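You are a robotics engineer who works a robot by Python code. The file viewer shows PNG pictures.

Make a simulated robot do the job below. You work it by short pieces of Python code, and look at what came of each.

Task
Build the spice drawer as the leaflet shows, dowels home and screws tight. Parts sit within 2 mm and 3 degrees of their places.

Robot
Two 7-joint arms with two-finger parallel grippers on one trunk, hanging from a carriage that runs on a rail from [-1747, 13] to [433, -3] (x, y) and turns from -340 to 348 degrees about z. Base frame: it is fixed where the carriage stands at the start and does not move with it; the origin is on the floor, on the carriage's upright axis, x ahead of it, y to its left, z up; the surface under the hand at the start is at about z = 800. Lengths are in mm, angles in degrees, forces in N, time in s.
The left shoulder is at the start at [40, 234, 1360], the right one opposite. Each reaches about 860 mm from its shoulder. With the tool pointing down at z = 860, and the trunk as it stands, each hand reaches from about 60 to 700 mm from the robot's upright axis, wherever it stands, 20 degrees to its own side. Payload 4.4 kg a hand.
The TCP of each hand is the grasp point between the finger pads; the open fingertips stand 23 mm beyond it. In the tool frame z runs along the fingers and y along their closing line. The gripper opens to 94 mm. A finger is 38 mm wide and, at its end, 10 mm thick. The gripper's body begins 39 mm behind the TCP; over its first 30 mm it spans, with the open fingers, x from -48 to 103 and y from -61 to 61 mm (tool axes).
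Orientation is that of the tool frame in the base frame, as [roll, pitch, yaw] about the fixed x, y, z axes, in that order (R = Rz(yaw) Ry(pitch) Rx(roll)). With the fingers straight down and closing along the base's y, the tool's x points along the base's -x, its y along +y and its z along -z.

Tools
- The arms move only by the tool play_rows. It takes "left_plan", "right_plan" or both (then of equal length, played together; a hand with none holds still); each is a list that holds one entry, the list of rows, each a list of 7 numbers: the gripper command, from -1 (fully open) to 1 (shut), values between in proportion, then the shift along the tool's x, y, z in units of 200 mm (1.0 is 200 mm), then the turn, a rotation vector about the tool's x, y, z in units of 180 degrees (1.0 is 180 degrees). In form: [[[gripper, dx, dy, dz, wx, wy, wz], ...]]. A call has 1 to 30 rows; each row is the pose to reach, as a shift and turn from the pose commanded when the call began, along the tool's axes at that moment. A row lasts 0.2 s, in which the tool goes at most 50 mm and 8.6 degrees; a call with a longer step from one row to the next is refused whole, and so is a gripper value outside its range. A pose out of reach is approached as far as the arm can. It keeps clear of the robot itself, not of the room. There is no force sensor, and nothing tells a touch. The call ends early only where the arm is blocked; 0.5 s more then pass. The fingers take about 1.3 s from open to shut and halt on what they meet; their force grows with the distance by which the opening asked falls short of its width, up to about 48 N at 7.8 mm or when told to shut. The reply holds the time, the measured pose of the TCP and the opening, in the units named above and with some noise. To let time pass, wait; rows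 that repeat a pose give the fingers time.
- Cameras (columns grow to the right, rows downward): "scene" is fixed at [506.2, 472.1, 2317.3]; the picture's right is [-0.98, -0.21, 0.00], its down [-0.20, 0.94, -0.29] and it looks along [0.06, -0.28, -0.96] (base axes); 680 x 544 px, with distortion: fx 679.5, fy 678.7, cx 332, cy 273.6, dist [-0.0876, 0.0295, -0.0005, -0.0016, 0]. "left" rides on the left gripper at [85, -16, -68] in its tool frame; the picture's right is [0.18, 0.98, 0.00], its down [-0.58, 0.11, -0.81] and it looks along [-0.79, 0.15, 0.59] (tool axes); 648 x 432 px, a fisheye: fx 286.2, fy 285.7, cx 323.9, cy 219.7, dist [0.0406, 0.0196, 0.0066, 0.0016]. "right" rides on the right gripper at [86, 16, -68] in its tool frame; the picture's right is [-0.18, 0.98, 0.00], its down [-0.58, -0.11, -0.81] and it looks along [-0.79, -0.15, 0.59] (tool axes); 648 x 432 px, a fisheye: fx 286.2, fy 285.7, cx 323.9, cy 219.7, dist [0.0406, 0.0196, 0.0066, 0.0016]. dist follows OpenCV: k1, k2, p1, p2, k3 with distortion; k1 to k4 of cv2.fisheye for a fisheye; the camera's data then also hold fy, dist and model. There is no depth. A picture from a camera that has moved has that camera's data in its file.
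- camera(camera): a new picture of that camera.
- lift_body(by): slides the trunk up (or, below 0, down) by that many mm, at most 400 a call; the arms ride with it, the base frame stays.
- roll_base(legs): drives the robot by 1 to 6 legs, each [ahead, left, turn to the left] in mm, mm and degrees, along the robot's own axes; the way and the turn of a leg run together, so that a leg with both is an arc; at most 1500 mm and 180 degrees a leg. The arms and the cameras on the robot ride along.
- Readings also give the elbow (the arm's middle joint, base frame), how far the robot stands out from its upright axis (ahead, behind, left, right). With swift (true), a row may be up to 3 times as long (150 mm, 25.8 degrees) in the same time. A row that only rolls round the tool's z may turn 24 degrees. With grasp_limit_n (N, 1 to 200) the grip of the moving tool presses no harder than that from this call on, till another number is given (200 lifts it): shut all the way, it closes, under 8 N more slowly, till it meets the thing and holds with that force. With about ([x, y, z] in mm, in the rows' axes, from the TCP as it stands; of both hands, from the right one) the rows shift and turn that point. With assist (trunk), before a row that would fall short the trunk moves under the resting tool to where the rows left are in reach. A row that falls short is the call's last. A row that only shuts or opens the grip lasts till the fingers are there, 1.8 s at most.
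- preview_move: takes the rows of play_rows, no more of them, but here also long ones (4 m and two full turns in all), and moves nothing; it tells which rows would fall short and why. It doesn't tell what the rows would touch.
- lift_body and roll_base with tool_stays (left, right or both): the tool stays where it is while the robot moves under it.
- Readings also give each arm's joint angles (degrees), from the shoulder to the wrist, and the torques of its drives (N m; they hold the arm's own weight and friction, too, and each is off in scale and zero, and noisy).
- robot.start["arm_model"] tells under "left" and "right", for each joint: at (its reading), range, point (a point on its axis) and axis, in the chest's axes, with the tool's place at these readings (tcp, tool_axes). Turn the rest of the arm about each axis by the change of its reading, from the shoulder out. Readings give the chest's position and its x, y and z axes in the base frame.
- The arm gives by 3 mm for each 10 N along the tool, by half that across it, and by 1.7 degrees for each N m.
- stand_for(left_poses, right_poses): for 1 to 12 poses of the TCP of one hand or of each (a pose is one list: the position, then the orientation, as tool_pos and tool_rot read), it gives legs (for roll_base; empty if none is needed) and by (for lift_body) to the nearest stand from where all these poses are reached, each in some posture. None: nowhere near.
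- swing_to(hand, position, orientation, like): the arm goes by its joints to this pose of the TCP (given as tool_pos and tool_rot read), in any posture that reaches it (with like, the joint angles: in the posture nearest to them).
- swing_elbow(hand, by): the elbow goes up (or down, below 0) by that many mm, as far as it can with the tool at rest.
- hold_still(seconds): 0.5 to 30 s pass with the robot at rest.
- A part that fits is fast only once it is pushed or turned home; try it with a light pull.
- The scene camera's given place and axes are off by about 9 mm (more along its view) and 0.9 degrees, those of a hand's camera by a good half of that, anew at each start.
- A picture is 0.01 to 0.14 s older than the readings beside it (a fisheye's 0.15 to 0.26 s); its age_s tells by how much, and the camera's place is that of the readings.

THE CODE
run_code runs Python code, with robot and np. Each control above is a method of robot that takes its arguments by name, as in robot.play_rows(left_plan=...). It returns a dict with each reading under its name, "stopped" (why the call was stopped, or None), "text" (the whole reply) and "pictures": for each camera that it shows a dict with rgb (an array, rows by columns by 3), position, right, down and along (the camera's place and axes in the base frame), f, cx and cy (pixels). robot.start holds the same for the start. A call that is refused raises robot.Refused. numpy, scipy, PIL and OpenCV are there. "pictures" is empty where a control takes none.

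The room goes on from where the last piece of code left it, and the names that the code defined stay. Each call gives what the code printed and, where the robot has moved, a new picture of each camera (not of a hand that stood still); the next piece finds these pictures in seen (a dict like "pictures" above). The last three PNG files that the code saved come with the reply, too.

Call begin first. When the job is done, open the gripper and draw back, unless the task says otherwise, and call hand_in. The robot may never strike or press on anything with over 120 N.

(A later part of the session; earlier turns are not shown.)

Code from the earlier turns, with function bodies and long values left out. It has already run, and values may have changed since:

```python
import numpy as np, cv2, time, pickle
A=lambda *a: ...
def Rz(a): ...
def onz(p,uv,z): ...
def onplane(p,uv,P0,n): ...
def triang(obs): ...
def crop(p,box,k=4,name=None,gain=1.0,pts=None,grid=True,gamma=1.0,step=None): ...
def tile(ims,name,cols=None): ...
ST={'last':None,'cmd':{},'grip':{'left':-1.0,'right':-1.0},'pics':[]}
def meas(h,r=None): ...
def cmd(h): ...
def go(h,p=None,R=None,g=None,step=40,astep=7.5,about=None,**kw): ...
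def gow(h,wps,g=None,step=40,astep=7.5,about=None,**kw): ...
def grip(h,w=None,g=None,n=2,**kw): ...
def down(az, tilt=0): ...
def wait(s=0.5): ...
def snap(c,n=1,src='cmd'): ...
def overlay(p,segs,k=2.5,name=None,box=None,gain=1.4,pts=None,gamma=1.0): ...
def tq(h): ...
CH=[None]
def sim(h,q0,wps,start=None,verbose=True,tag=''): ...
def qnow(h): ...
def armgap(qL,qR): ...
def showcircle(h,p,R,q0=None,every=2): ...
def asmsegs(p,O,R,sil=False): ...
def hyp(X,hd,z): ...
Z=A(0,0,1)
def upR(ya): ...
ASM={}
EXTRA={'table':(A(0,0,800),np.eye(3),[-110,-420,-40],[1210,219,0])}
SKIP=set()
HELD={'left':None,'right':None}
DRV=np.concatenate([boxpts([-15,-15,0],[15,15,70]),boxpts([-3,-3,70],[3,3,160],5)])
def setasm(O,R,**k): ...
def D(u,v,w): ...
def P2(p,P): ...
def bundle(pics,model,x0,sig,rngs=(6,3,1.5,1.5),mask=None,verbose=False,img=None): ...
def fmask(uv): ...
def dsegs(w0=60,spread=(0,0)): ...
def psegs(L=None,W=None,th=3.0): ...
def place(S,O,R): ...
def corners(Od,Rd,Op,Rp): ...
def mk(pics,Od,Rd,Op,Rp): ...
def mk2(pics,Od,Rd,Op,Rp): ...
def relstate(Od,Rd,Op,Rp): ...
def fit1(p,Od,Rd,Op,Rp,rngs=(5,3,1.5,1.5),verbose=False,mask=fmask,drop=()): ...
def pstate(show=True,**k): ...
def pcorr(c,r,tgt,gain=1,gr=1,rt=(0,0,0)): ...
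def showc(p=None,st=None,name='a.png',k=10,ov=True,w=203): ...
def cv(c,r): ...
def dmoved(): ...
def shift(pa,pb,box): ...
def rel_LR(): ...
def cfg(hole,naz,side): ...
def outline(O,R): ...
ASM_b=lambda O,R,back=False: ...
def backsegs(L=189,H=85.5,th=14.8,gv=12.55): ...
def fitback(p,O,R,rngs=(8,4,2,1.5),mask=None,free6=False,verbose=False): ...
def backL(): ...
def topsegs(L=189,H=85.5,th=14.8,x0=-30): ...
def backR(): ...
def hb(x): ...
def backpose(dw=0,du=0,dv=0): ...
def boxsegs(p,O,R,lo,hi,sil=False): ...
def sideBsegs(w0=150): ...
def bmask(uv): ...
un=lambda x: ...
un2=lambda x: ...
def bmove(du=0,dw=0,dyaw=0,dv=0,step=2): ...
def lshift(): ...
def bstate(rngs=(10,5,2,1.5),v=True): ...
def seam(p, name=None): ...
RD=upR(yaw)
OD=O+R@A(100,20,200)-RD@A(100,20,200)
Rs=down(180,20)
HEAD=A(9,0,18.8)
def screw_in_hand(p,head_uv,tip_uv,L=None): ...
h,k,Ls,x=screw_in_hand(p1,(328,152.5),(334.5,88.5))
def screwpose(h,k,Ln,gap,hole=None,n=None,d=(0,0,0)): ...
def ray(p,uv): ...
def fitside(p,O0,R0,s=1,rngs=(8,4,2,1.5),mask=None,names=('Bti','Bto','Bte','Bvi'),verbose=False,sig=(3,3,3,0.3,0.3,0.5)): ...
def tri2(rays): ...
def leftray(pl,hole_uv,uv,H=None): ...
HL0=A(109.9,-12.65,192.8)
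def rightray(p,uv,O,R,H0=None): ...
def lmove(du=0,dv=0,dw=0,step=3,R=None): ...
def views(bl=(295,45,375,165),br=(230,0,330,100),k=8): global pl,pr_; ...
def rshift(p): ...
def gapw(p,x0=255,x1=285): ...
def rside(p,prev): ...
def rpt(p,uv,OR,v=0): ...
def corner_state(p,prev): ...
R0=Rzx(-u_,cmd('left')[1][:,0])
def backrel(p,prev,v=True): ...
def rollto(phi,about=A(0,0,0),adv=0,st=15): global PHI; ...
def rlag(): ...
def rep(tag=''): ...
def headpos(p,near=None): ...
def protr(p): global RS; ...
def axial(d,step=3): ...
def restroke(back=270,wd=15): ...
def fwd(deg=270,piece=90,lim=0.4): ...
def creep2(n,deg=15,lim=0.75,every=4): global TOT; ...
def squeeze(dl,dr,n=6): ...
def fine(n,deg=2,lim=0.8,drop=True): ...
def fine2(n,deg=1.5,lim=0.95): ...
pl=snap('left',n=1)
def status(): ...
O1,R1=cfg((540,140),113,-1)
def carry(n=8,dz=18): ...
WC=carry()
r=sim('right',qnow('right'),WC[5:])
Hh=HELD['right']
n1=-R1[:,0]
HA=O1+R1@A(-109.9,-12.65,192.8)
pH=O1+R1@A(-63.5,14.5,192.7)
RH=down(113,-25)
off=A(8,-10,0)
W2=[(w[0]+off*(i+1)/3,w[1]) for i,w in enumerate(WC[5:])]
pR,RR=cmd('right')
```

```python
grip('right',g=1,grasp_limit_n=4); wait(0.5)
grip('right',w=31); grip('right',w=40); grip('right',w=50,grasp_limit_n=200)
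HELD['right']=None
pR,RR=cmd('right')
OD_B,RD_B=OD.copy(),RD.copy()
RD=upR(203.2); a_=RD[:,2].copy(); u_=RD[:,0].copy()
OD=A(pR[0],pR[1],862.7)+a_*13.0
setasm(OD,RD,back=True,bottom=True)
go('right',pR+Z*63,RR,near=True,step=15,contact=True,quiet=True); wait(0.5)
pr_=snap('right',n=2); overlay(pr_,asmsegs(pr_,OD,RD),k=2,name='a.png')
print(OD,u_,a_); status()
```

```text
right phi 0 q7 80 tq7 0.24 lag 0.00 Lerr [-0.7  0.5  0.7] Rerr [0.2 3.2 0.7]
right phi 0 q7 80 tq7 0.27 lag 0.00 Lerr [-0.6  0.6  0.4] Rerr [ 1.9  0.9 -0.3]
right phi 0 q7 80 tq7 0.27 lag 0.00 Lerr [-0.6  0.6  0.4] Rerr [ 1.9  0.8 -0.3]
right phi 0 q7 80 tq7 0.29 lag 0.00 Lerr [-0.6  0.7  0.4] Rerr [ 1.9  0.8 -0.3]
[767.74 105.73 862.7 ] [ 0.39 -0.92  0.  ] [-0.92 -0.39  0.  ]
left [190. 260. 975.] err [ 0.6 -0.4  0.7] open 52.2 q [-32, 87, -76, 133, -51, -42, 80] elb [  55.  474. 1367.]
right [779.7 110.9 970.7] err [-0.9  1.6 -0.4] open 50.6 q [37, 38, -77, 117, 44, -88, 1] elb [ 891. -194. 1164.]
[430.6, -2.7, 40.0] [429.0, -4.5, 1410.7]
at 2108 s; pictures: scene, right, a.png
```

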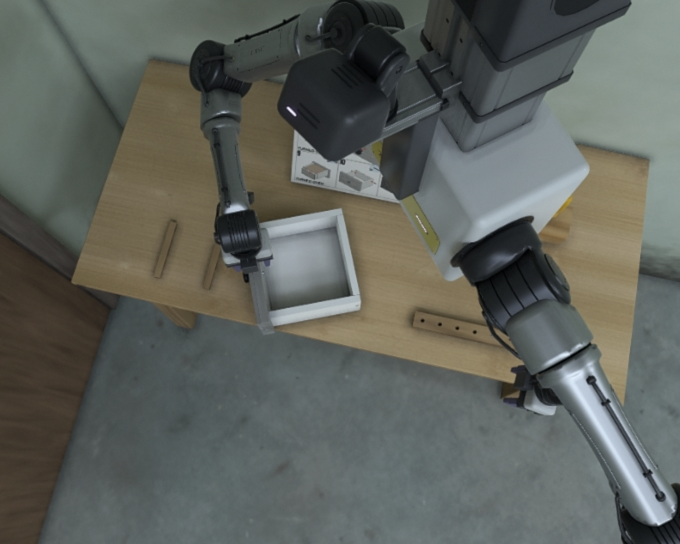

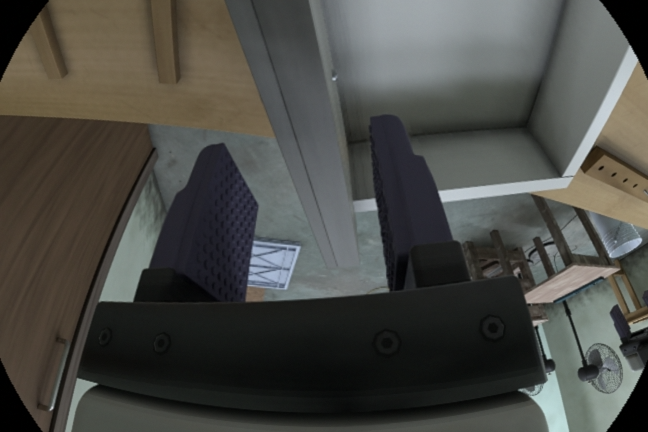

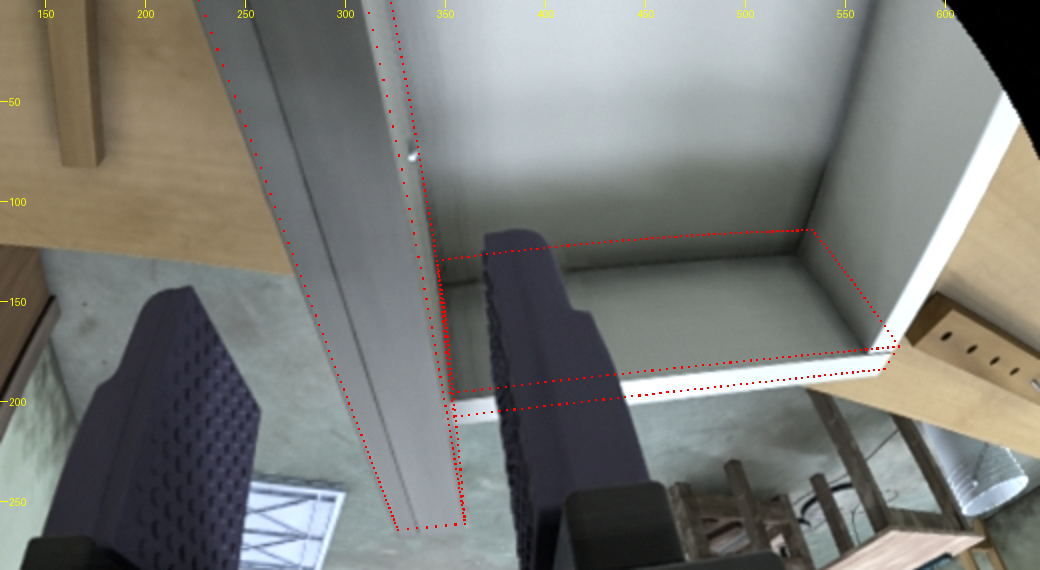

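```python
OD=OD-u_*2.5
RD_true=RD.copy(); setasm(OD,RD_true,back=True,bottom=True)
RD=RD_true@np.diag([-1,1,1.]); u_=RD[:,0].copy(); a_=RD[:,2].copy()
HOLE=D(109.9,-12.65,192.8); print(HOLE,u_,a_,HL0)
pH=D(63.5,14.5,192.7); RH=down(113.2,-25)
for X,zz in ((430,1410),(430,1342)):
    hyp(X,40,zz); print('X',X,zz,'right holder')
    showcircle('right',pH,RH,q0=np.array([74,51,-138,120,39,-49,-159.]),every=2)
    HELD['left']=DRV
    for phi in (-35,235):
        print(' left phi',phi); showcircle('left',HOLE+u_*150,R0@Rz(phi),q0=np.array([18,21,-38,58,-57,87,100-phi*0.93]),every=3)
    HELD['left']=None
CH[0]=None
```

```text
[546.25 133.09 850.05] [-0.39  0.92  0.  ] [-0.92 -0.39  0.  ] [109.9  -12.65 192.8 ]
X 430 1410 right holder
   [59, 8, -145, 115, 1, -56, -99] [ 870.   10. 1194.] 97 body/table mg 2
   [50, 18, -133, 115, 3, -57, -116] [ 876.  -57. 1162.] 97 body/table mg 14
   [40, 25, -120, 115, 5, -58, -132] [ 862. -121. 1132.] 97 body/table mg 27
   [29, 29, -106, 115, 7, -59, -147] [ 833. -177. 1106.] 57 elbow/leaflet mg 25
   [16, 31, -92, 115, 8, -61, -161] [ 791. -224. 1086.] -8 elbow/leaflet mg 11
 left phi -35
   [47, 31, -143, 70, 29, 72, 81] [ 373.  481. 1167.] 73 cam/table mg 4
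   [38, 38, -120, 70, 8, 68, 94] [ 313.  475. 1153.] 73 cam/table mg 27
   [25, 41, -96, 70, -12, 68, 106] [ 265.  452. 1135.] 73 cam/table mg 47
   [12, 40, -71, 70, -31, 72, 118] [ 228.  415. 1113.] 73 cam/table mg 43
   [0, 34, -47, 70, -50, 80, 128] [ 206.  363. 1088.] 73 cam/table mg 35
   [-8, 24, -23, 70, -69, 92, 135] [ 206.  298. 1063.] 73 cam/table mg 23
   [-11, 11, -1, 70, -88, 107, 138] [ 237.  232. 1043.] 73 cam/table mg 8
 left phi 235
   [32, 40, -108, 69, -2, 67, -170] [ 289.  466. 1145.] 69 body/table mg 2
   [19, 41, -85, 69, -21, 70, -158] [ 247.  437. 1125.] 69 body/table mg 14
   [6, 38, -60, 69, -39, 76, -148] [ 216.  393. 1101.] 69 body/table mg 24
   [-4, 30, -36, 69, -58, 85, -139] [ 203.  334. 1076.] 69 body/table mg 30
   [-10, 18, -13, 69, -77, 99, -133] [ 216.  267. 1052.] 69 body/table mg 16
   [-10, 6, 7, 69, -96, 113, -132] [ 255.  212. 1039.] 69 body/table mg 2
X 430 1342 right holder
   [67, 6, -145, 127, 5, -62, -95] [ 882.   42. 1173.] 97 body/table mg 2
   [61, 13, -138, 127, 7, -64, -107] [ 894.   -7. 1144.] 97 body/table mg 9
   [51, 22, -126, 127, 9, -66, -123] [ 891.  -75. 1104.] 97 body/table mg 17
   [40, 28, -113, 127, 10, -68, -138] [ 870. -139. 1069.] 90 elbow/leaflet mg 17
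   [27, 31, -99, 127, 10, -70, -152] [ 832. -193. 1039.] 19 elbow/leaflet mg 17
   [13, 32, -85, 127, 10, -72, -165] [ 783. -238. 1017.] -51 elbow/leaflet mg 7
 left phi -35
   [57, 38, -145, 88, 27, 64, 81] [ 360.  523. 1154.] 73 cam/table mg 2
   [46, 46, -124, 88, 9, 60, 95] [ 296.  515. 1136.] 73 cam/table mg 23
   [32, 50, -101, 88, -10, 60, 109] [ 243.  491. 1114.] 73 cam/table mg 46
   [16, 50, -77, 88, -26, 63, 121] [ 202.  456. 1088.] 73 cam/table mg 51
   [1, 45, -52, 88, -43, 71, 133] [ 172.  405. 1059.] 73 cam/table mg 39
   [-10, 35, -29, 88, -59, 83, 143] [ 160.  335. 1025.] 73 cam/table mg 29
   [-16, 20, -8, 88, -76, 99, 149] [181. 252. 993.] 73 cam/table mg 16
 left phi 235
   [41, 48, -116, 88, 2, 59, -170] [ 275.  508. 1128.] 69 body/table mg 2
   [29, 50, -97, 88, -13, 60, -159] [ 235.  486. 1109.] 69 body/table mg 13
   [13, 49, -72, 88, -29, 64, -147] [ 196.  448. 1084.] 69 body/table mg 25
   [-1, 43, -48, 88, -46, 72, -136] [ 168.  394. 1053.] 69 body/table mg 36
   [-12, 32, -25, 88, -62, 85, -126] [ 161.  321. 1019.] 69 body/table mg 30
   [-16, 17, -4, 88, -79, 102, -120] [189. 238. 988.] 69 body/table mg 13
at 2108 s; pictures: none, as the robot has not moved
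```

```python
WR=[(A(740,120,985),down(338)),(A(680,110,985),down(23)),(A(620,90,975),down(68,-10)),(pH+Z*70-u_*10,RH),(pH+Z*35,RH),(pH,RH)]
r=sim('right',qnow('right'),WR)
```

```text
right [740. 120. 985.] q [45, 35, -88, 120, 46, -88, -33] elb [ 908. -159. 1181.] clr 116 elbow/leaflet e 0 mg 24
 right [680. 110. 985.] q [50, 30, -101, 125, 44, -86, -64] elb [ 911. -117. 1189.] clr 153 elbow/leaflet e 0 mg 19
 right [620.  90. 975.] q [54, 23, -118, 130, 28, -84, -88] elb [ 903.  -69. 1192.] clr 185 elbow/leaflet e 0 mg 14
 right [569.  81. 947.] q [59, 18, -135, 129, 6, -64, -112] elb [ 899.  -37. 1203.] clr 167 body/table e 0 mg 12
 right [565.  90. 912.] q [56, 16, -136, 122, 5, -60, -112] elb [ 886.  -35. 1187.] clr 132 body/table e 0 mg 11
 right [565.  90. 877.] q [53, 16, -136, 115, 3, -56, -112] elb [ 875.  -40. 1172.] clr 97 body/table e 0 mg 11
at 2108 s; pictures: none, as the robot has not moved
```

```python
grip('right',w=40)
gow('right',WR[:5],quiet=True); wait(0.5); status()
pr_=snap('right',n=2)
overlay(pr_,place([(s[0],s[1],s[2],s[3]) for s in sideBsegs(120)],OD,RD),k=3,name='a.png',box=(130,0,480,260))
```

```text
right phi 0 q7 80 tq7 0.29 lag 0.00 Lerr [-0.6  0.7 -0.4] Rerr [ 1.9 -0.4  0.2]
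left [190. 260. 975.] err [ 0.5 -0.4  0.7] open 52.2 q [-32, 87, -76, 133, -51, -42, 80] elb [  55.  474. 1367.]
right [564.6  90.5 912.2] err [-0.8  0.3  0.8] open 40.6 q [51, 20, -130, 122, 6, -61, -120] elb [ 885.  -67. 1169.]
[430.6, -2.7, 40.0] [429.0, -4.4, 1411.1]
at 2116 s; pictures: scene, right, a.png
```

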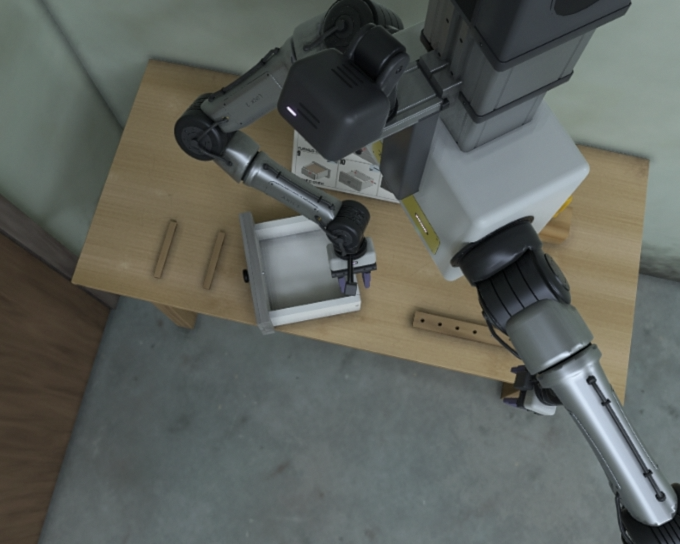

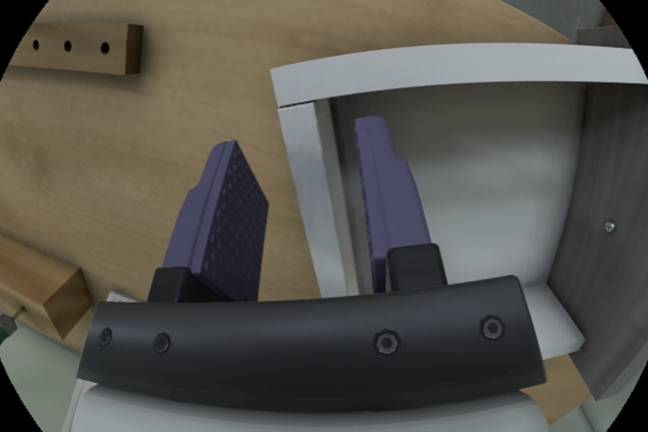

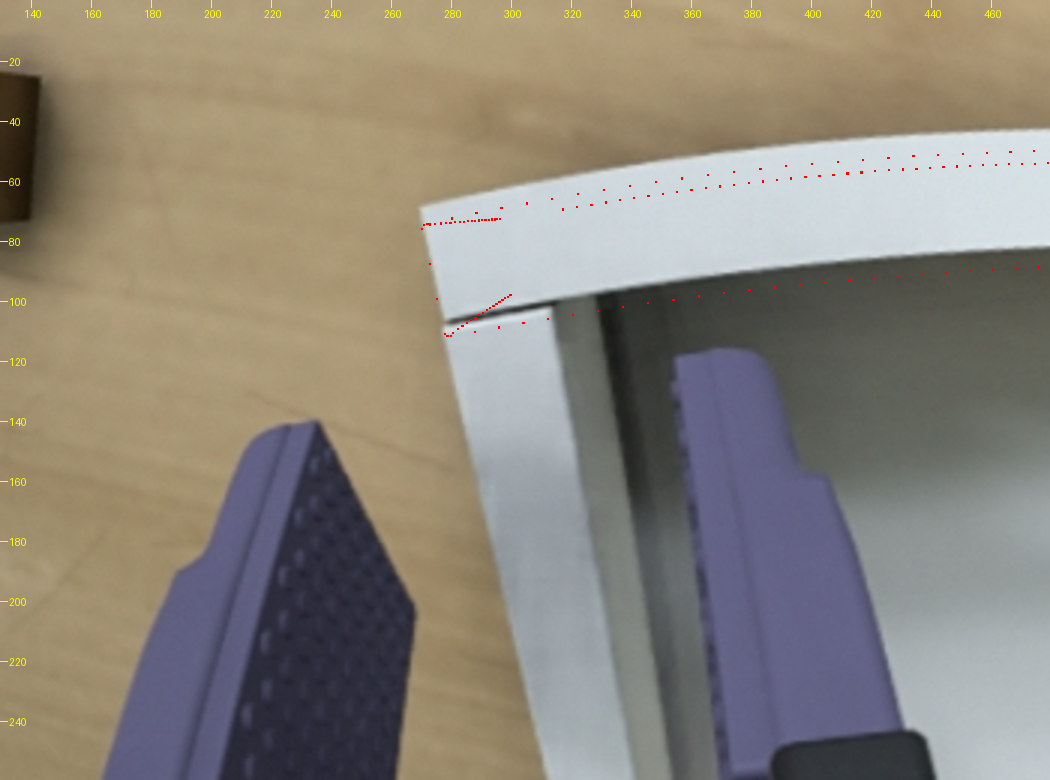

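```python
RS,y,loc,yw=backrel(pr_,(OD+u_*2,RD))
RS,y,loc,yw=backrel(pr_,RS)
O,R=RS; print(np.round(O+R@HL0,1),np.degrees(np.arctan2(R[1,0],R[0,0])))
az=np.degrees(np.arctan2(R[1,0],R[0,0]))
pH=O+R@A(63.5,14.5,192.7); pH[2]=877.2; RH=down(az,-25)
go('right',pH,RH,near=True,step=8,contact=True,quiet=True); wait(0.5)
pr_=snap('right',n=2)
RS,y,loc,yw=backrel(pr_,RS); RS,y,loc,yw=backrel(pr_,RS)
O,R=RS; print(np.round(O+R@HL0,1),np.degrees(np.arctan2(R[1,0],R[0,0])))
overlay(pr_,place(sideBsegs(120)[:3],*RS),k=4,name='a.png',box=(200,30,460,260)); status()
```

```text
back du,dw,yaw [-0.21  0.98 -0.3 ] | tcp uvw [ 61.2  48.7 193.4] tool yaw -0.29 | side moved [ 0.3  0.8 -0.5] 0.07 0.54
back du,dw,yaw [-0.21  0.98 -0.3 ] | tcp uvw [ 61.2  48.7 193.3] tool yaw -0.29 | side moved [-0.  0. -0.] 0.06 0.54
[545.7 135.4 850.8] 113.49328998404137
back du,dw,yaw [-0.14  0.78 -0.52] | tcp uvw [ 63.5  14.3 193.1] tool yaw -0.28 | side moved [-0.  -0.5 -0.2] 0.07 0.15
back du,dw,yaw [-0.14  0.78 -0.52] | tcp uvw [ 63.5  14.2 193.1] tool yaw -0.28 | side moved [ 0.  0. -0.] 0.07 0.15
[545.8 135.4 850.3] 113.76909204514638
left [190. 260. 975.] err [ 0.5 -0.4  0.7] open 52.2 q [-32, 87, -76, 133, -51, -42, 80] elb [  55.  474. 1367.]
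right [564.3  92.9 877.2] err [-2.2  1.6  2.6] open 40.6 q [46, 21, -127, 115, 5, -57, -124] elb [ 867.  -90. 1144.]
[430.6, -2.7, 40.0] [429.0, -4.5, 1410.2]
at 2118 s; pictures: scene, right, a.png
```

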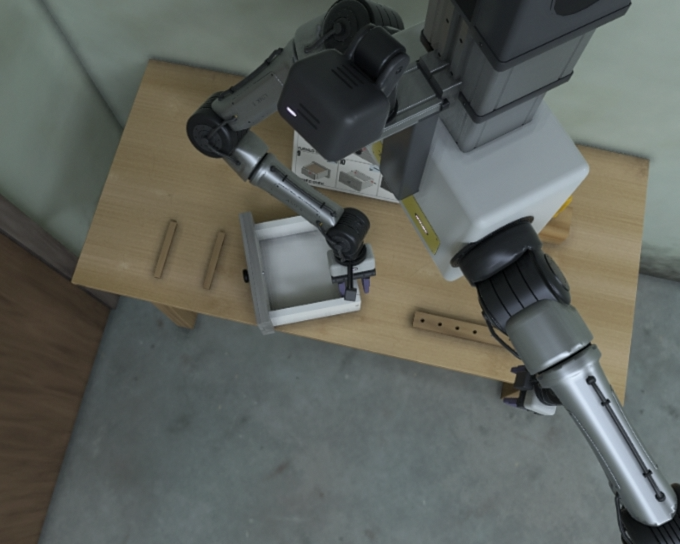

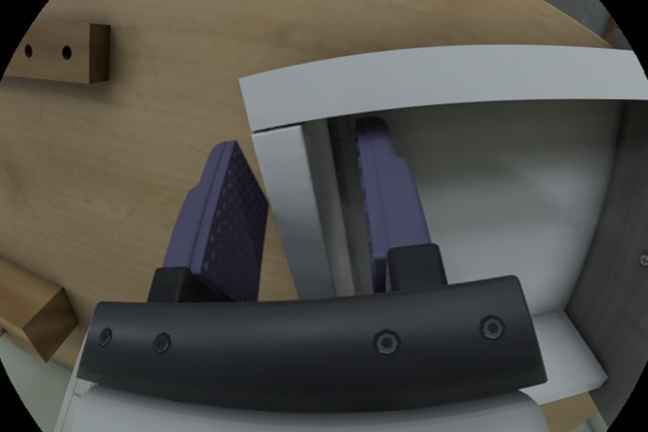

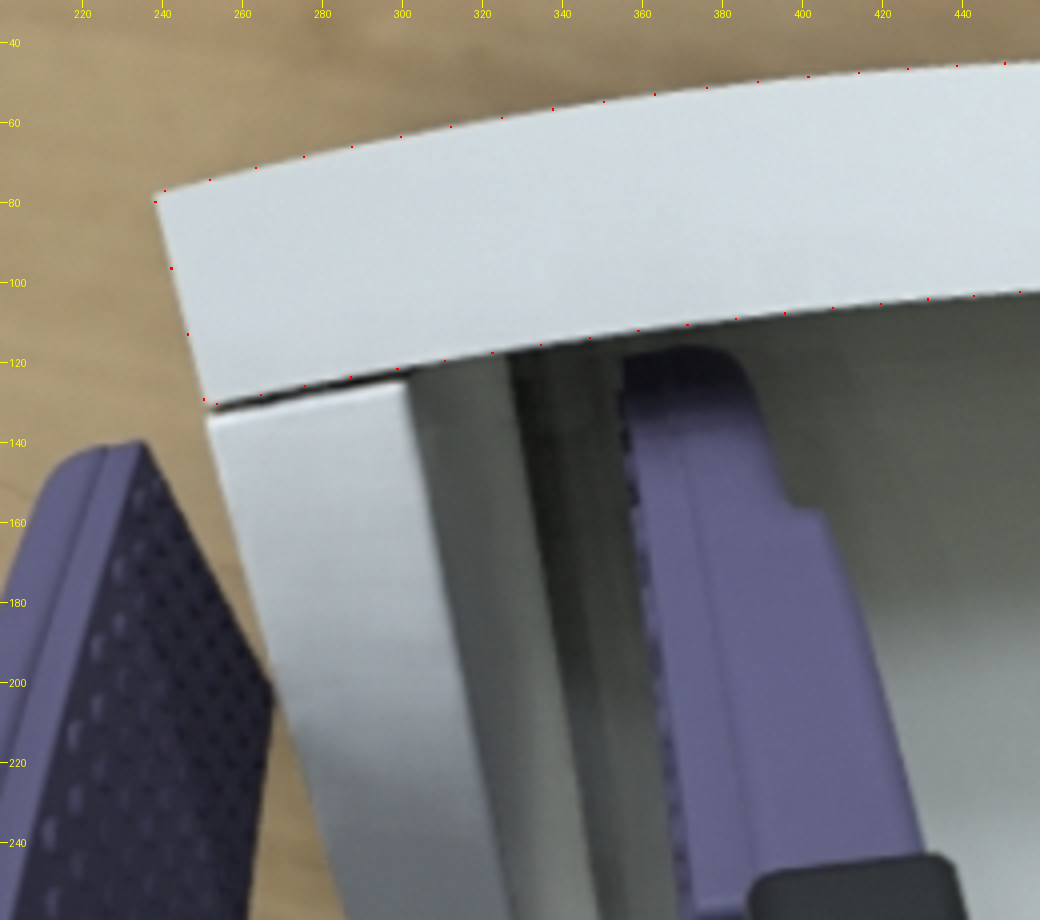

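```python
O,R=RS
OD=O.copy(); OD[2]=862.7; RD=Rz(113.6-113.2)@RD; u_=RD[:,0].copy(); a_=RD[:,2].copy()
hA=O+R@HL0; OD=A(hA[0],hA[1],850.05)-RD@HL0; HOLE=D(*HL0); RD_true=RD@np.diag([-1,1,1.]); setasm(OD,RD_true,back=True,bottom=True)
print(OD,HOLE)
for uv in [(238.2,78),(250.3,129.5),(251.3,134),(262,180),(285,260),(300.5,125),(310,180),(326,260)]:
    print(uv,np.round(rpt(pr_,uv,RS,v=22.25) if False else R.T@(np.ravel(onplane(pr_,uv,O+R@A(0,22.25,0),R[:,1]))-O),2))
crop(pr_,(230,95,330,175),k=10,name='a.png',gain=1.1)
print(HEAD, np.round(Rs,2))
pS=A(233.3,132.3,836.7)-Rs@HEAD
r=sim('left',qnow('left'),[(A(190,260,905),down(180,20)),(pS+Z*50,Rs),(pS,Rs)])
```

```text
[766.52 111.91 862.7 ] [545.85 135.43 850.05]
(238.2, 78) [109.9   22.25 200.22]
(250.3, 129.5) [ 95.58  22.25 200.39]
(251.3, 134) [ 94.29  22.25 200.44]
(262, 180) [ 80.49  22.25 200.91]
(285, 260) [ 51.36  22.25 201.05]
(300.5, 125) [ 94.16  22.25 186.53]
(310, 180) [ 78.29  22.25 187.03]
(326, 260) [ 49.78  22.25 187.29]
[ 9.   0.  18.8] [[-0.94  0.    0.34]
 [ 0.    1.   -0.  ]
 [-0.34  0.   -0.94]]
 left [190. 260. 905.] q [-29, 78, -74, 122, -49, -38, 83] elb [  43.  446. 1310.] clr 121 cam/table e 0 mg 16
 left [235. 132. 907.] q [-31, 60, -79, 125, -44, -55, 65] elb [  29.  370. 1225.] clr 120 cam/table e 0 mg 19
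 left [235. 132. 857.] q [-29, 56, -78, 116, -44, -49, 68] elb [  38.  356. 1201.] clr 71 cam/table e 0 mg 28
at 2118 s; pictures: a.png
```

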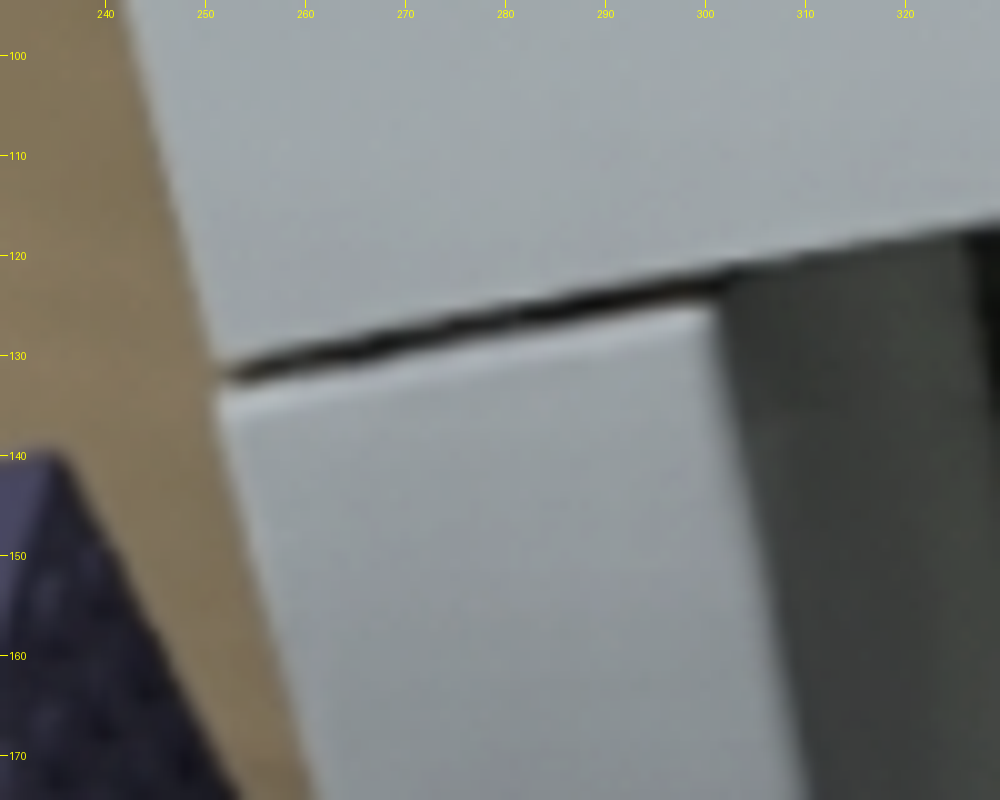

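```python
grip('left',w=16)
gow('left',[(A(190,260,915),down(180,20)),(pS+Z*50,Rs)],quiet=True); wait(0.5)
pa=snap('left',n=2)
go('left',pS+Z*18,Rs,near=True,step=10,contact=True,quiet=True); wait(0.5)
pb=snap('left',n=2); status()
Hd=A(233.3,132.3,836.7)
print(P2(pa,Hd),P2(pb,Hd))
ua=P2(pa,Hd)[0]; ub=P2(pb,Hd)[0]
tile([crop(pa,(int(ua[0])-30,int(ua[1])-45,int(ua[0])+30,int(ua[1])+25),k=10,gain=1.5,pts=[ua]),crop(pb,(int(ub[0])-30,int(ub[1])-45,int(ub[0])+30,int(ub[1])+25),k=10,gain=1.5,pts=[ub])],'a.png')
```

```text
left phi 0 q7 80 tq7 0.20 lag 0.00 Lerr [-0.6  0.7 -0.4] Rerr [2.3 2.6 1.3]
left [235.3 132.3 875.4] err [-0.6  1.1  2.8] open 16.3 q [-30, 58, -78, 120, -44, -51, 66] elb [  32.  358. 1216.]
right [564.3  92.9 877.2] err [-1.6  0.9  1.3] open 40.6 q [46, 21, -127, 115, 5, -57, -124] elb [ 867.  -90. 1144.]
[430.6, -2.7, 40.0] [429.0, -4.4, 1410.2]
[[333.33  63.66]] [[329.93 115.05]]
at 2123 s; pictures: scene, left, a.png
```

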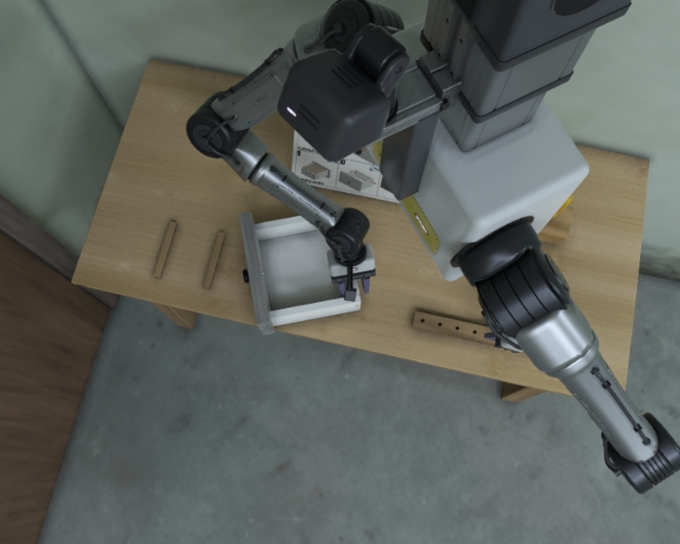

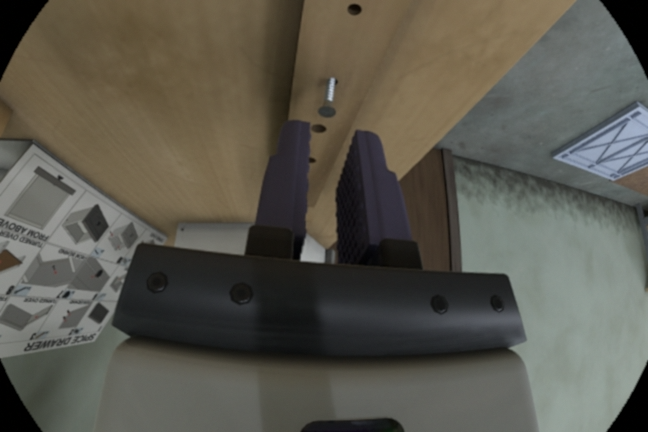

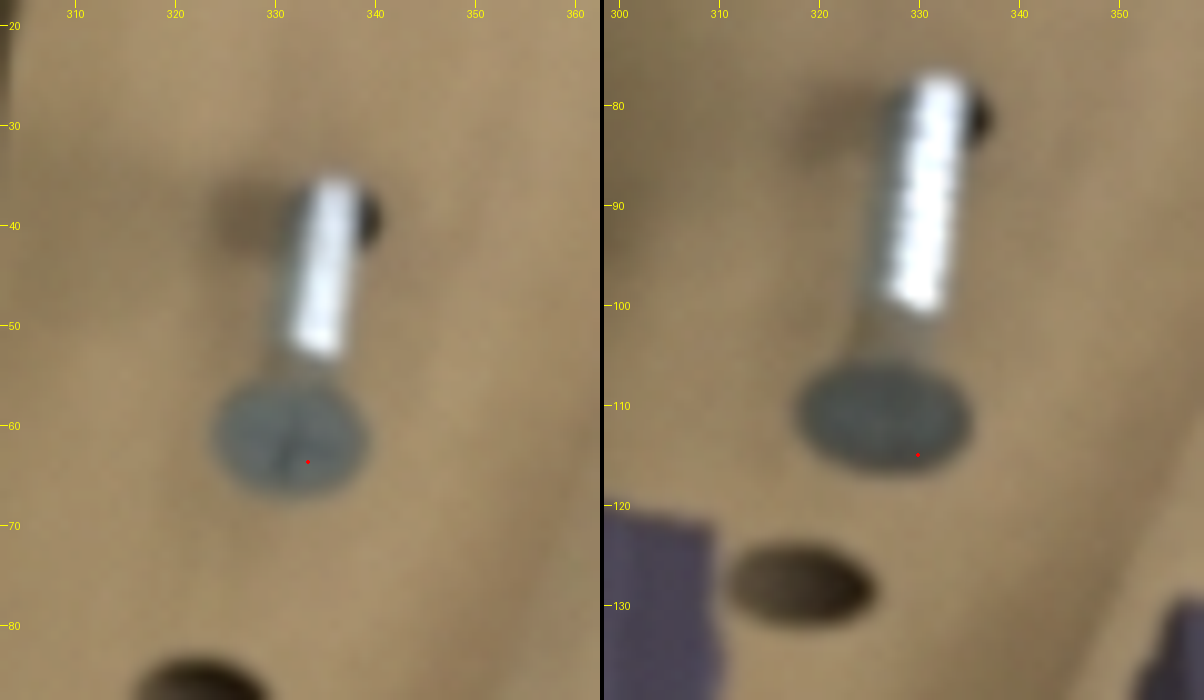

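```python
print(triang([(pa,(331.4,61.5)),(pb,(326.4,111.3))]))
print(onz(pa,(331.4,61.5),836.7),onz(pb,(326.4,111.3),836.7),onz(pa,(331.4,61.5),835.5),onz(pb,(326.4,111.3),835.5))
# head size gives range
for p,(x0,x1,yy) in ((pa,(323.7,339.3,61.5)),(pb,(317.5,335.3,111.3))):
    a=np.ravel(onz(p,(x0,yy),836.7)); b=np.ravel(onz(p,(x1,yy),836.7)); print(np.linalg.norm(a-b))
pL,RL_=cmd('left'); print(P2(pb,pL+RL_@HEAD))
```

```text
(array([234.71, 131.18, 833.84]), [[-0.6, -0.1], [0.7, 0.1]])
[[232.12 131.13 836.7 ]] [[231.14 130.4  836.7 ]] [[233.2  131.28 835.5 ]] [[232.65 130.6  835.5 ]]
7.422688475907876
7.407235716158649
[[327.54 151.27]]
at 2123 s; pictures: none, as the robot has not moved
```

```python
pS=A(234.2,131,834.4)-Rs@HEAD
SKIP.add('screws')
go('left',pS+Z*6,Rs,near=True,step=5,contact=True,quiet=True)
go('left',pS,Rs,near=True,step=3,contact=True,quiet=True); wait(0.5)
pc=snap('left',n=2); status()
crop(pc,(290,95,365,175),k=10,gain=1.6,pts=[(327.54,151.27)],name='a.png')
```

```text
left [236.2 131.  855.1] err [-0.6 -1.   3.1] open 16.3 q [-30, 56, -78, 116, -44, -49, 67] elb [  37.  355. 1204.]
right [564.3  92.9 877.2] err [-1.6  0.9  1.3] open 40.6 q [46, 21, -127, 115, 5, -57, -124] elb [ 867.  -90. 1144.]
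[430.6, -2.7, 40.0] [429.0, -4.4, 1410.2]
at 2125 s; pictures: scene, left, a.png
```

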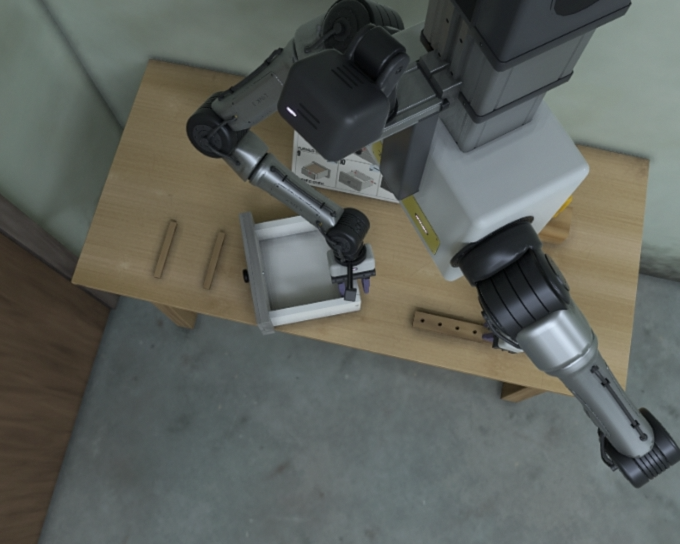

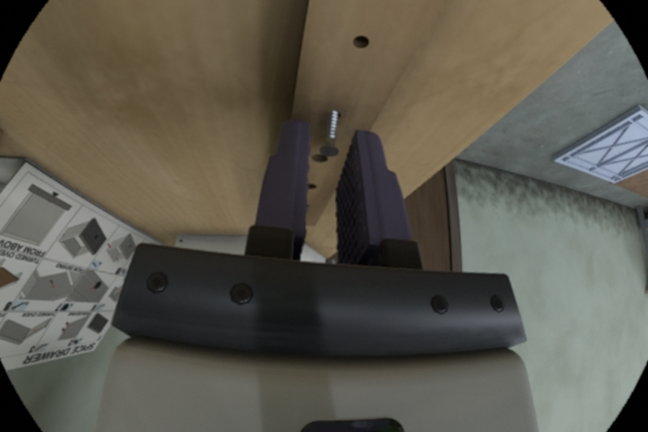

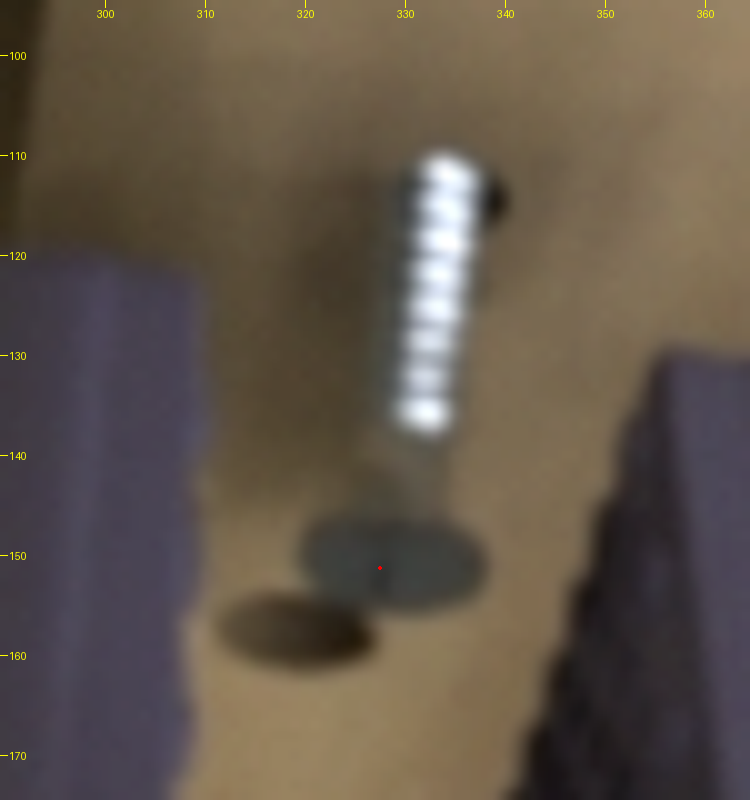

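```python
grip('left',g=1,grasp_limit_n=20); wait(0.8); print(ST['last']['left_opening'])
p1=snap('left',n=2)
go('left',pS+Z*15,Rs,near=True,step=3,contact=True,quiet=True)
go('left',pS+Z*55,Rs,near=True,step=10,contact=True,quiet=True); wait(0.5)
p2=snap('left',n=2); status()
tile([crop(p,(295,70,365,175),k=8,gain=1.6) for p in (p1,p2)],'a.png')
```

```text
left phi 0 q7 67 tq7 0.23 lag 0.09 Lerr [-0.7  3.1  1. ] Rerr [1.5 1.3 1.1]
6.7
left [236.2 131.  910.1] err [-1.1 -0.3  3.5] open 6.7 q [-33, 60, -78, 126, -44, -55, 64] elb [  26.  366. 1232.]
right [564.3  92.9 877.2] err [-1.5  0.8  1.3] open 40.6 q [46, 21, -127, 115, 5, -57, -124] elb [ 867.  -90. 1144.]
[430.6, -2.7, 40.0] [429.0, -4.5, 1410.2]
at 2130 s; pictures: scene, left, a.png
```

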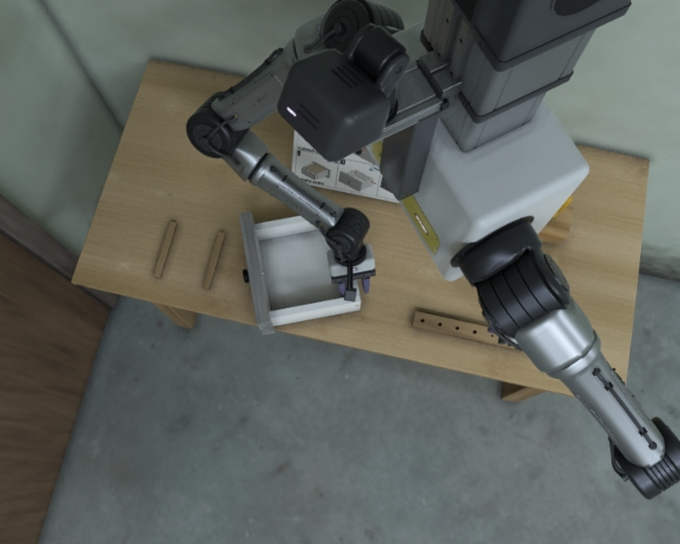

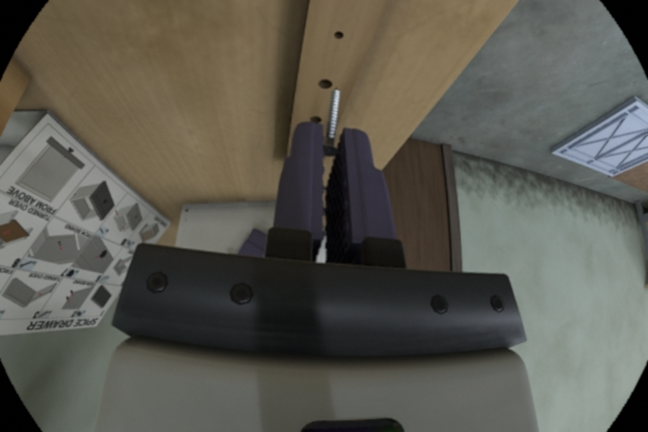

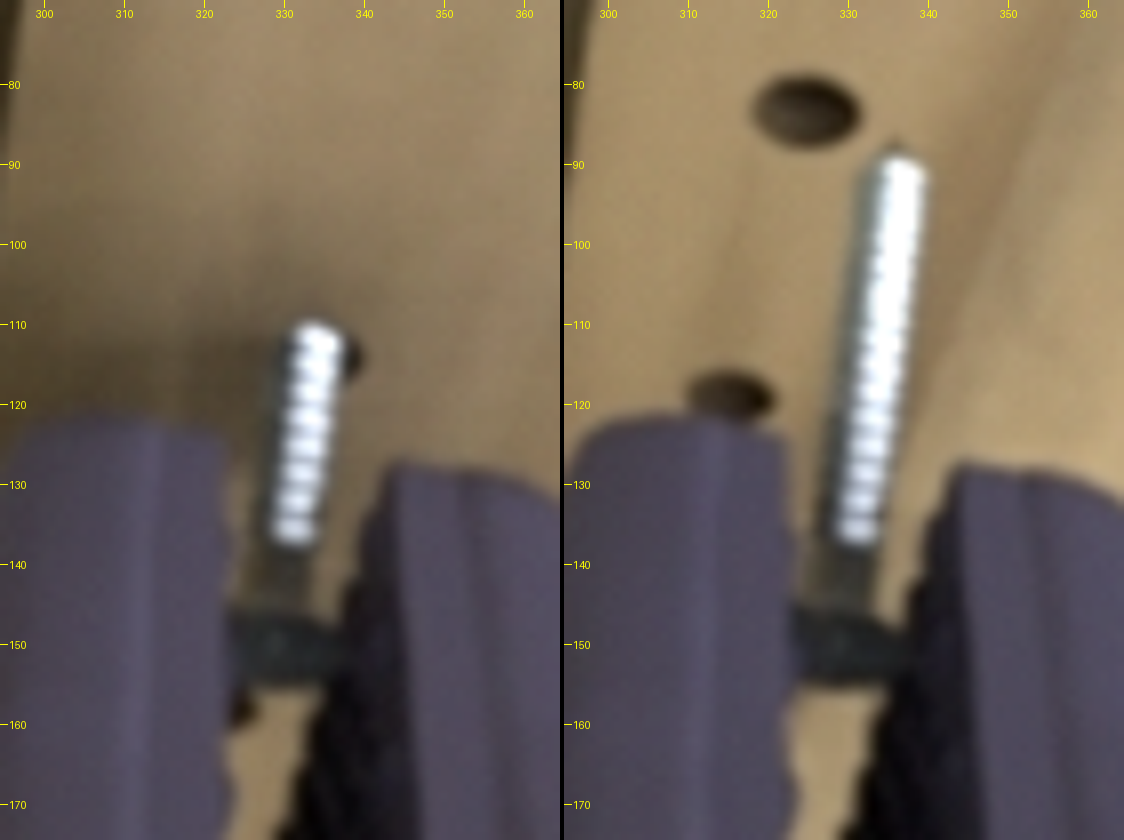

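```python
print('old',np.round(h,2) if np.size(h)==3 else h, Ls)
h,k,Ls_,x=screw_in_hand(p2,(328.8,150.7),(335.9,86.5)); print(np.round(h,2),np.round(k,3),Ls_,x)
Ls=Ls_
EXTRA.pop('screws'); SKIP.discard('screws')
HELD['left']=np.array([h+k*s for s in np.linspace(0,Ls,6)])
pI,RI=screwpose(h,k,Ls,25); print(np.round(pI,1),np.round(RI,2))
WS=[(A(190,260,920),down(180,20)),(A(330,380,935),down(180,15)),(A(420,400,945),down(200,5)),(A(470,350,930),down(255,-35)),(pI+u_*70+Z*20,RI),(pI,RI)]
r=sim('left',qnow('left'),WS)
print(armgap(r,qnow('right')))
```

```text
old [ 8.41  0.3  18.8 ] 34.37745209788013
[ 9.38  0.43 18.8 ] [0.34 0.04 0.94] 34.58356167962666 [ 2.27 34.58]
[513.3 209.  847.7] [[ 0.14 -0.9   0.41]
 [-0.31 -0.44 -0.84]
 [ 0.94 -0.01 -0.34]]
 left [190. 260. 920.] q [-31, 79, -73, 124, -49, -39, 83] elb [  43.  451. 1321.] clr 129 cam/table e 0 mg 17
 left [330. 380. 935.] q [-3, 81, -68, 128, 13, -38, 39] elb [  80.  485. 1321.] clr 149 body/table e 0 mg 15
 left [420. 400. 945.] q [10, 68, -63, 126, 34, -65, 43] elb [ 127.  486. 1248.] clr 206 body/table e 0 mg 16
 left [470. 350. 930.] q [14, 52, -54, 109, 77, -81, 76] elb [ 187.  465. 1172.] clr 203 body/table e 0 mg 20
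 left [485. 273. 868.] q [-7, 40, -40, 90, 111, -63, 64] elb [ 154.  368. 1111.] clr 91 body/table e 0 mg 39
 left [513. 209. 848.] q [-7, 34, -44, 89, 105, -58, 67] elb [ 176.  337. 1086.] clr 38 body/table e 0 mg 54
(66, 'cam', 'cam')
at 2130 s; pictures: none, as the robot has not moved
```

```python
gow('left',WS[:5],quiet=True); 
go('left',pI,RI,near=True,step=12,contact=True,quiet=True); wait(0.5)
status()
views(bl=(290,30,380,165),br=(200,0,330,140),k=7)
print(P2(pl,HOLE),P2(pr_,HOLE))
```

```text
left [513.3 209.  847.7] err [ 0.3 -1.7  1.3] open 6.7 q [-6, 34, -45, 89, 105, -57, 67] elb [ 176.  340. 1088.]
right [564.3  92.9 877.2] err [-1.6  0.9  1.3] open 40.6 q [46, 21, -127, 115, 5, -57, -124] elb [ 872.  -83. 1148.]
[430.6, -2.7, 40.0] [429.0, -4.5, 1410.9]
[[339.82  51.38]] [[289.51  70.38]]
at 2139 s; pictures: scene, left, a.png
```

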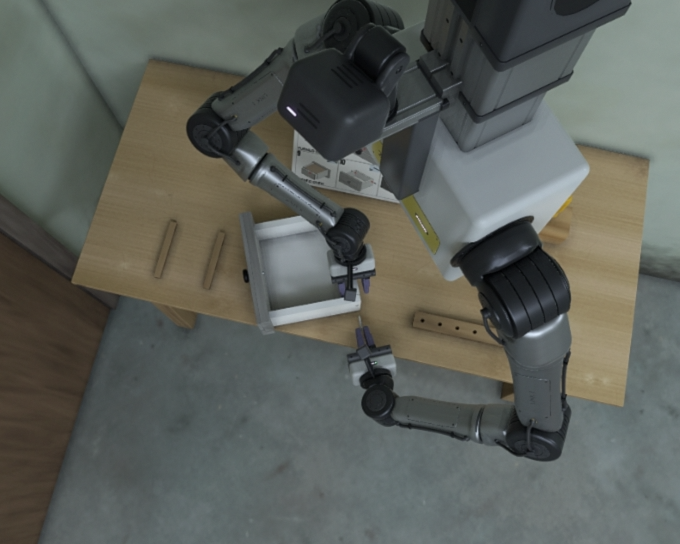

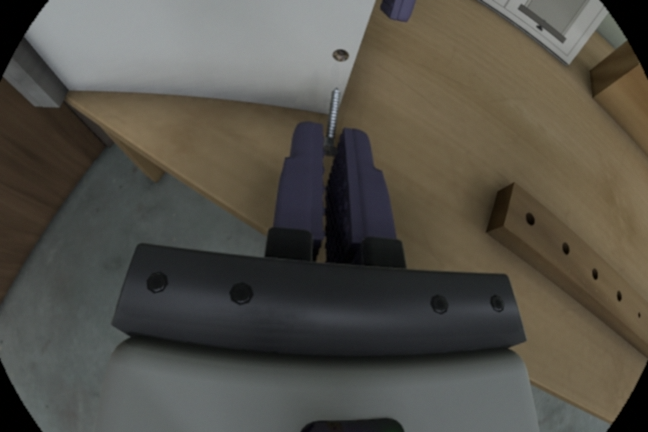

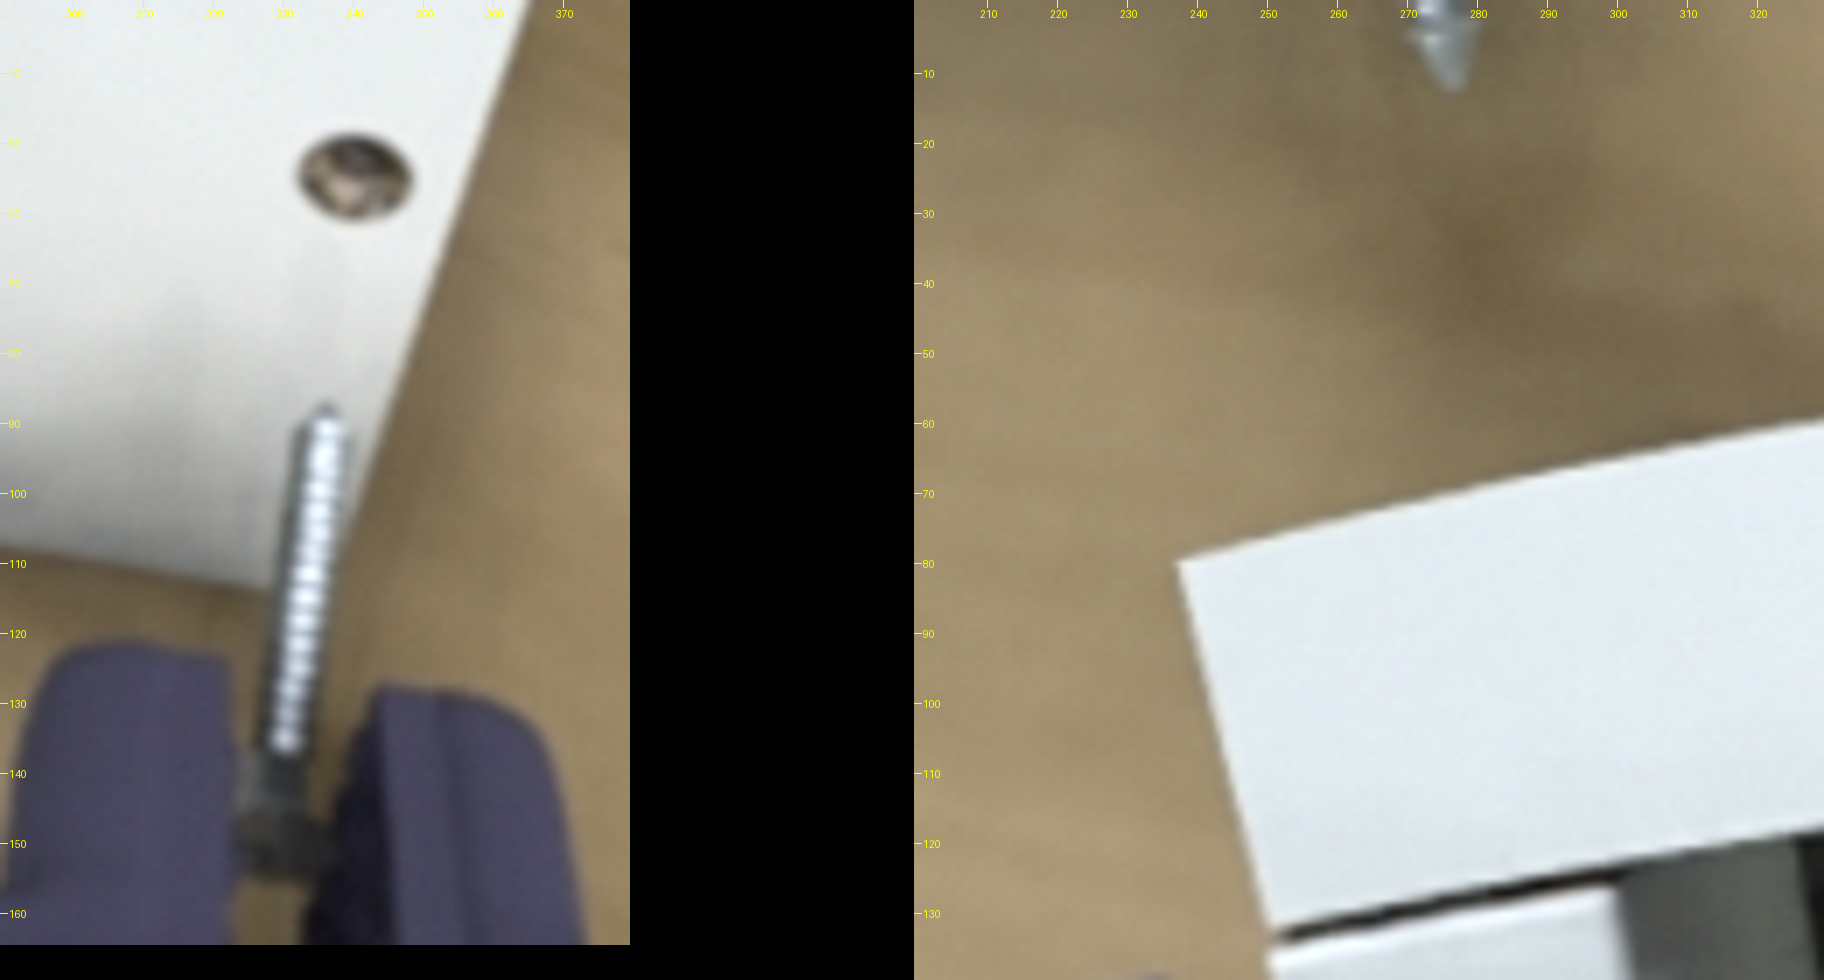

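```python
RS=rside(pr_,RS)[0]
t=tri2([rightray(pr_,(276.3,13),*RS),leftray(pl,(340.2,54.9),(336,86.6))]); print(t)
# hole position along w, from the left picture: distance of the hole to the side's end edge
pts=[np.ravel(onplane(pl,uv,HOLE,u_)) for uv in [(340.2,54.9),(364.7,30),(351,65),(343,93),(300,109),(328,114)]]
print(np.round([RD.T@(p-pts[0]) for p in pts],2))
```

```text
(array([22.44, -0.2 , -0.05]), [0.27, 0.27])
[[  0.     0.     0.  ]
 [  0.    18.26   7.77]
 [  0.    -5.33   6.85]
 [  0.   -28.23   7.5 ]
 [  0.   -50.53 -16.03]
 [ -0.   -50.83   2.41]]
at 2139 s; pictures: none, as the robot has not moved
```

```python
lmove(-17,0.2,0,step=4)
views(bl=(305,55,365,165),br=(250,0,320,90),k=9); status()
```

```text
left [520.1 193.4 847.9] err [-1.  -1.7  2. ] open 6.7 q [-6, 33, -46, 90, 103, -56, 68] elb [ 180.  334. 1087.]
right [564.3  92.9 877.2] err [-1.6  0.9  1.3] open 40.6 q [46, 21, -127, 115, 5, -57, -124] elb [ 872.  -83. 1148.]
[430.6, -2.7, 40.0] [429.0, -4.5, 1410.9]
at 2141 s; pictures: scene, left, a.png
```

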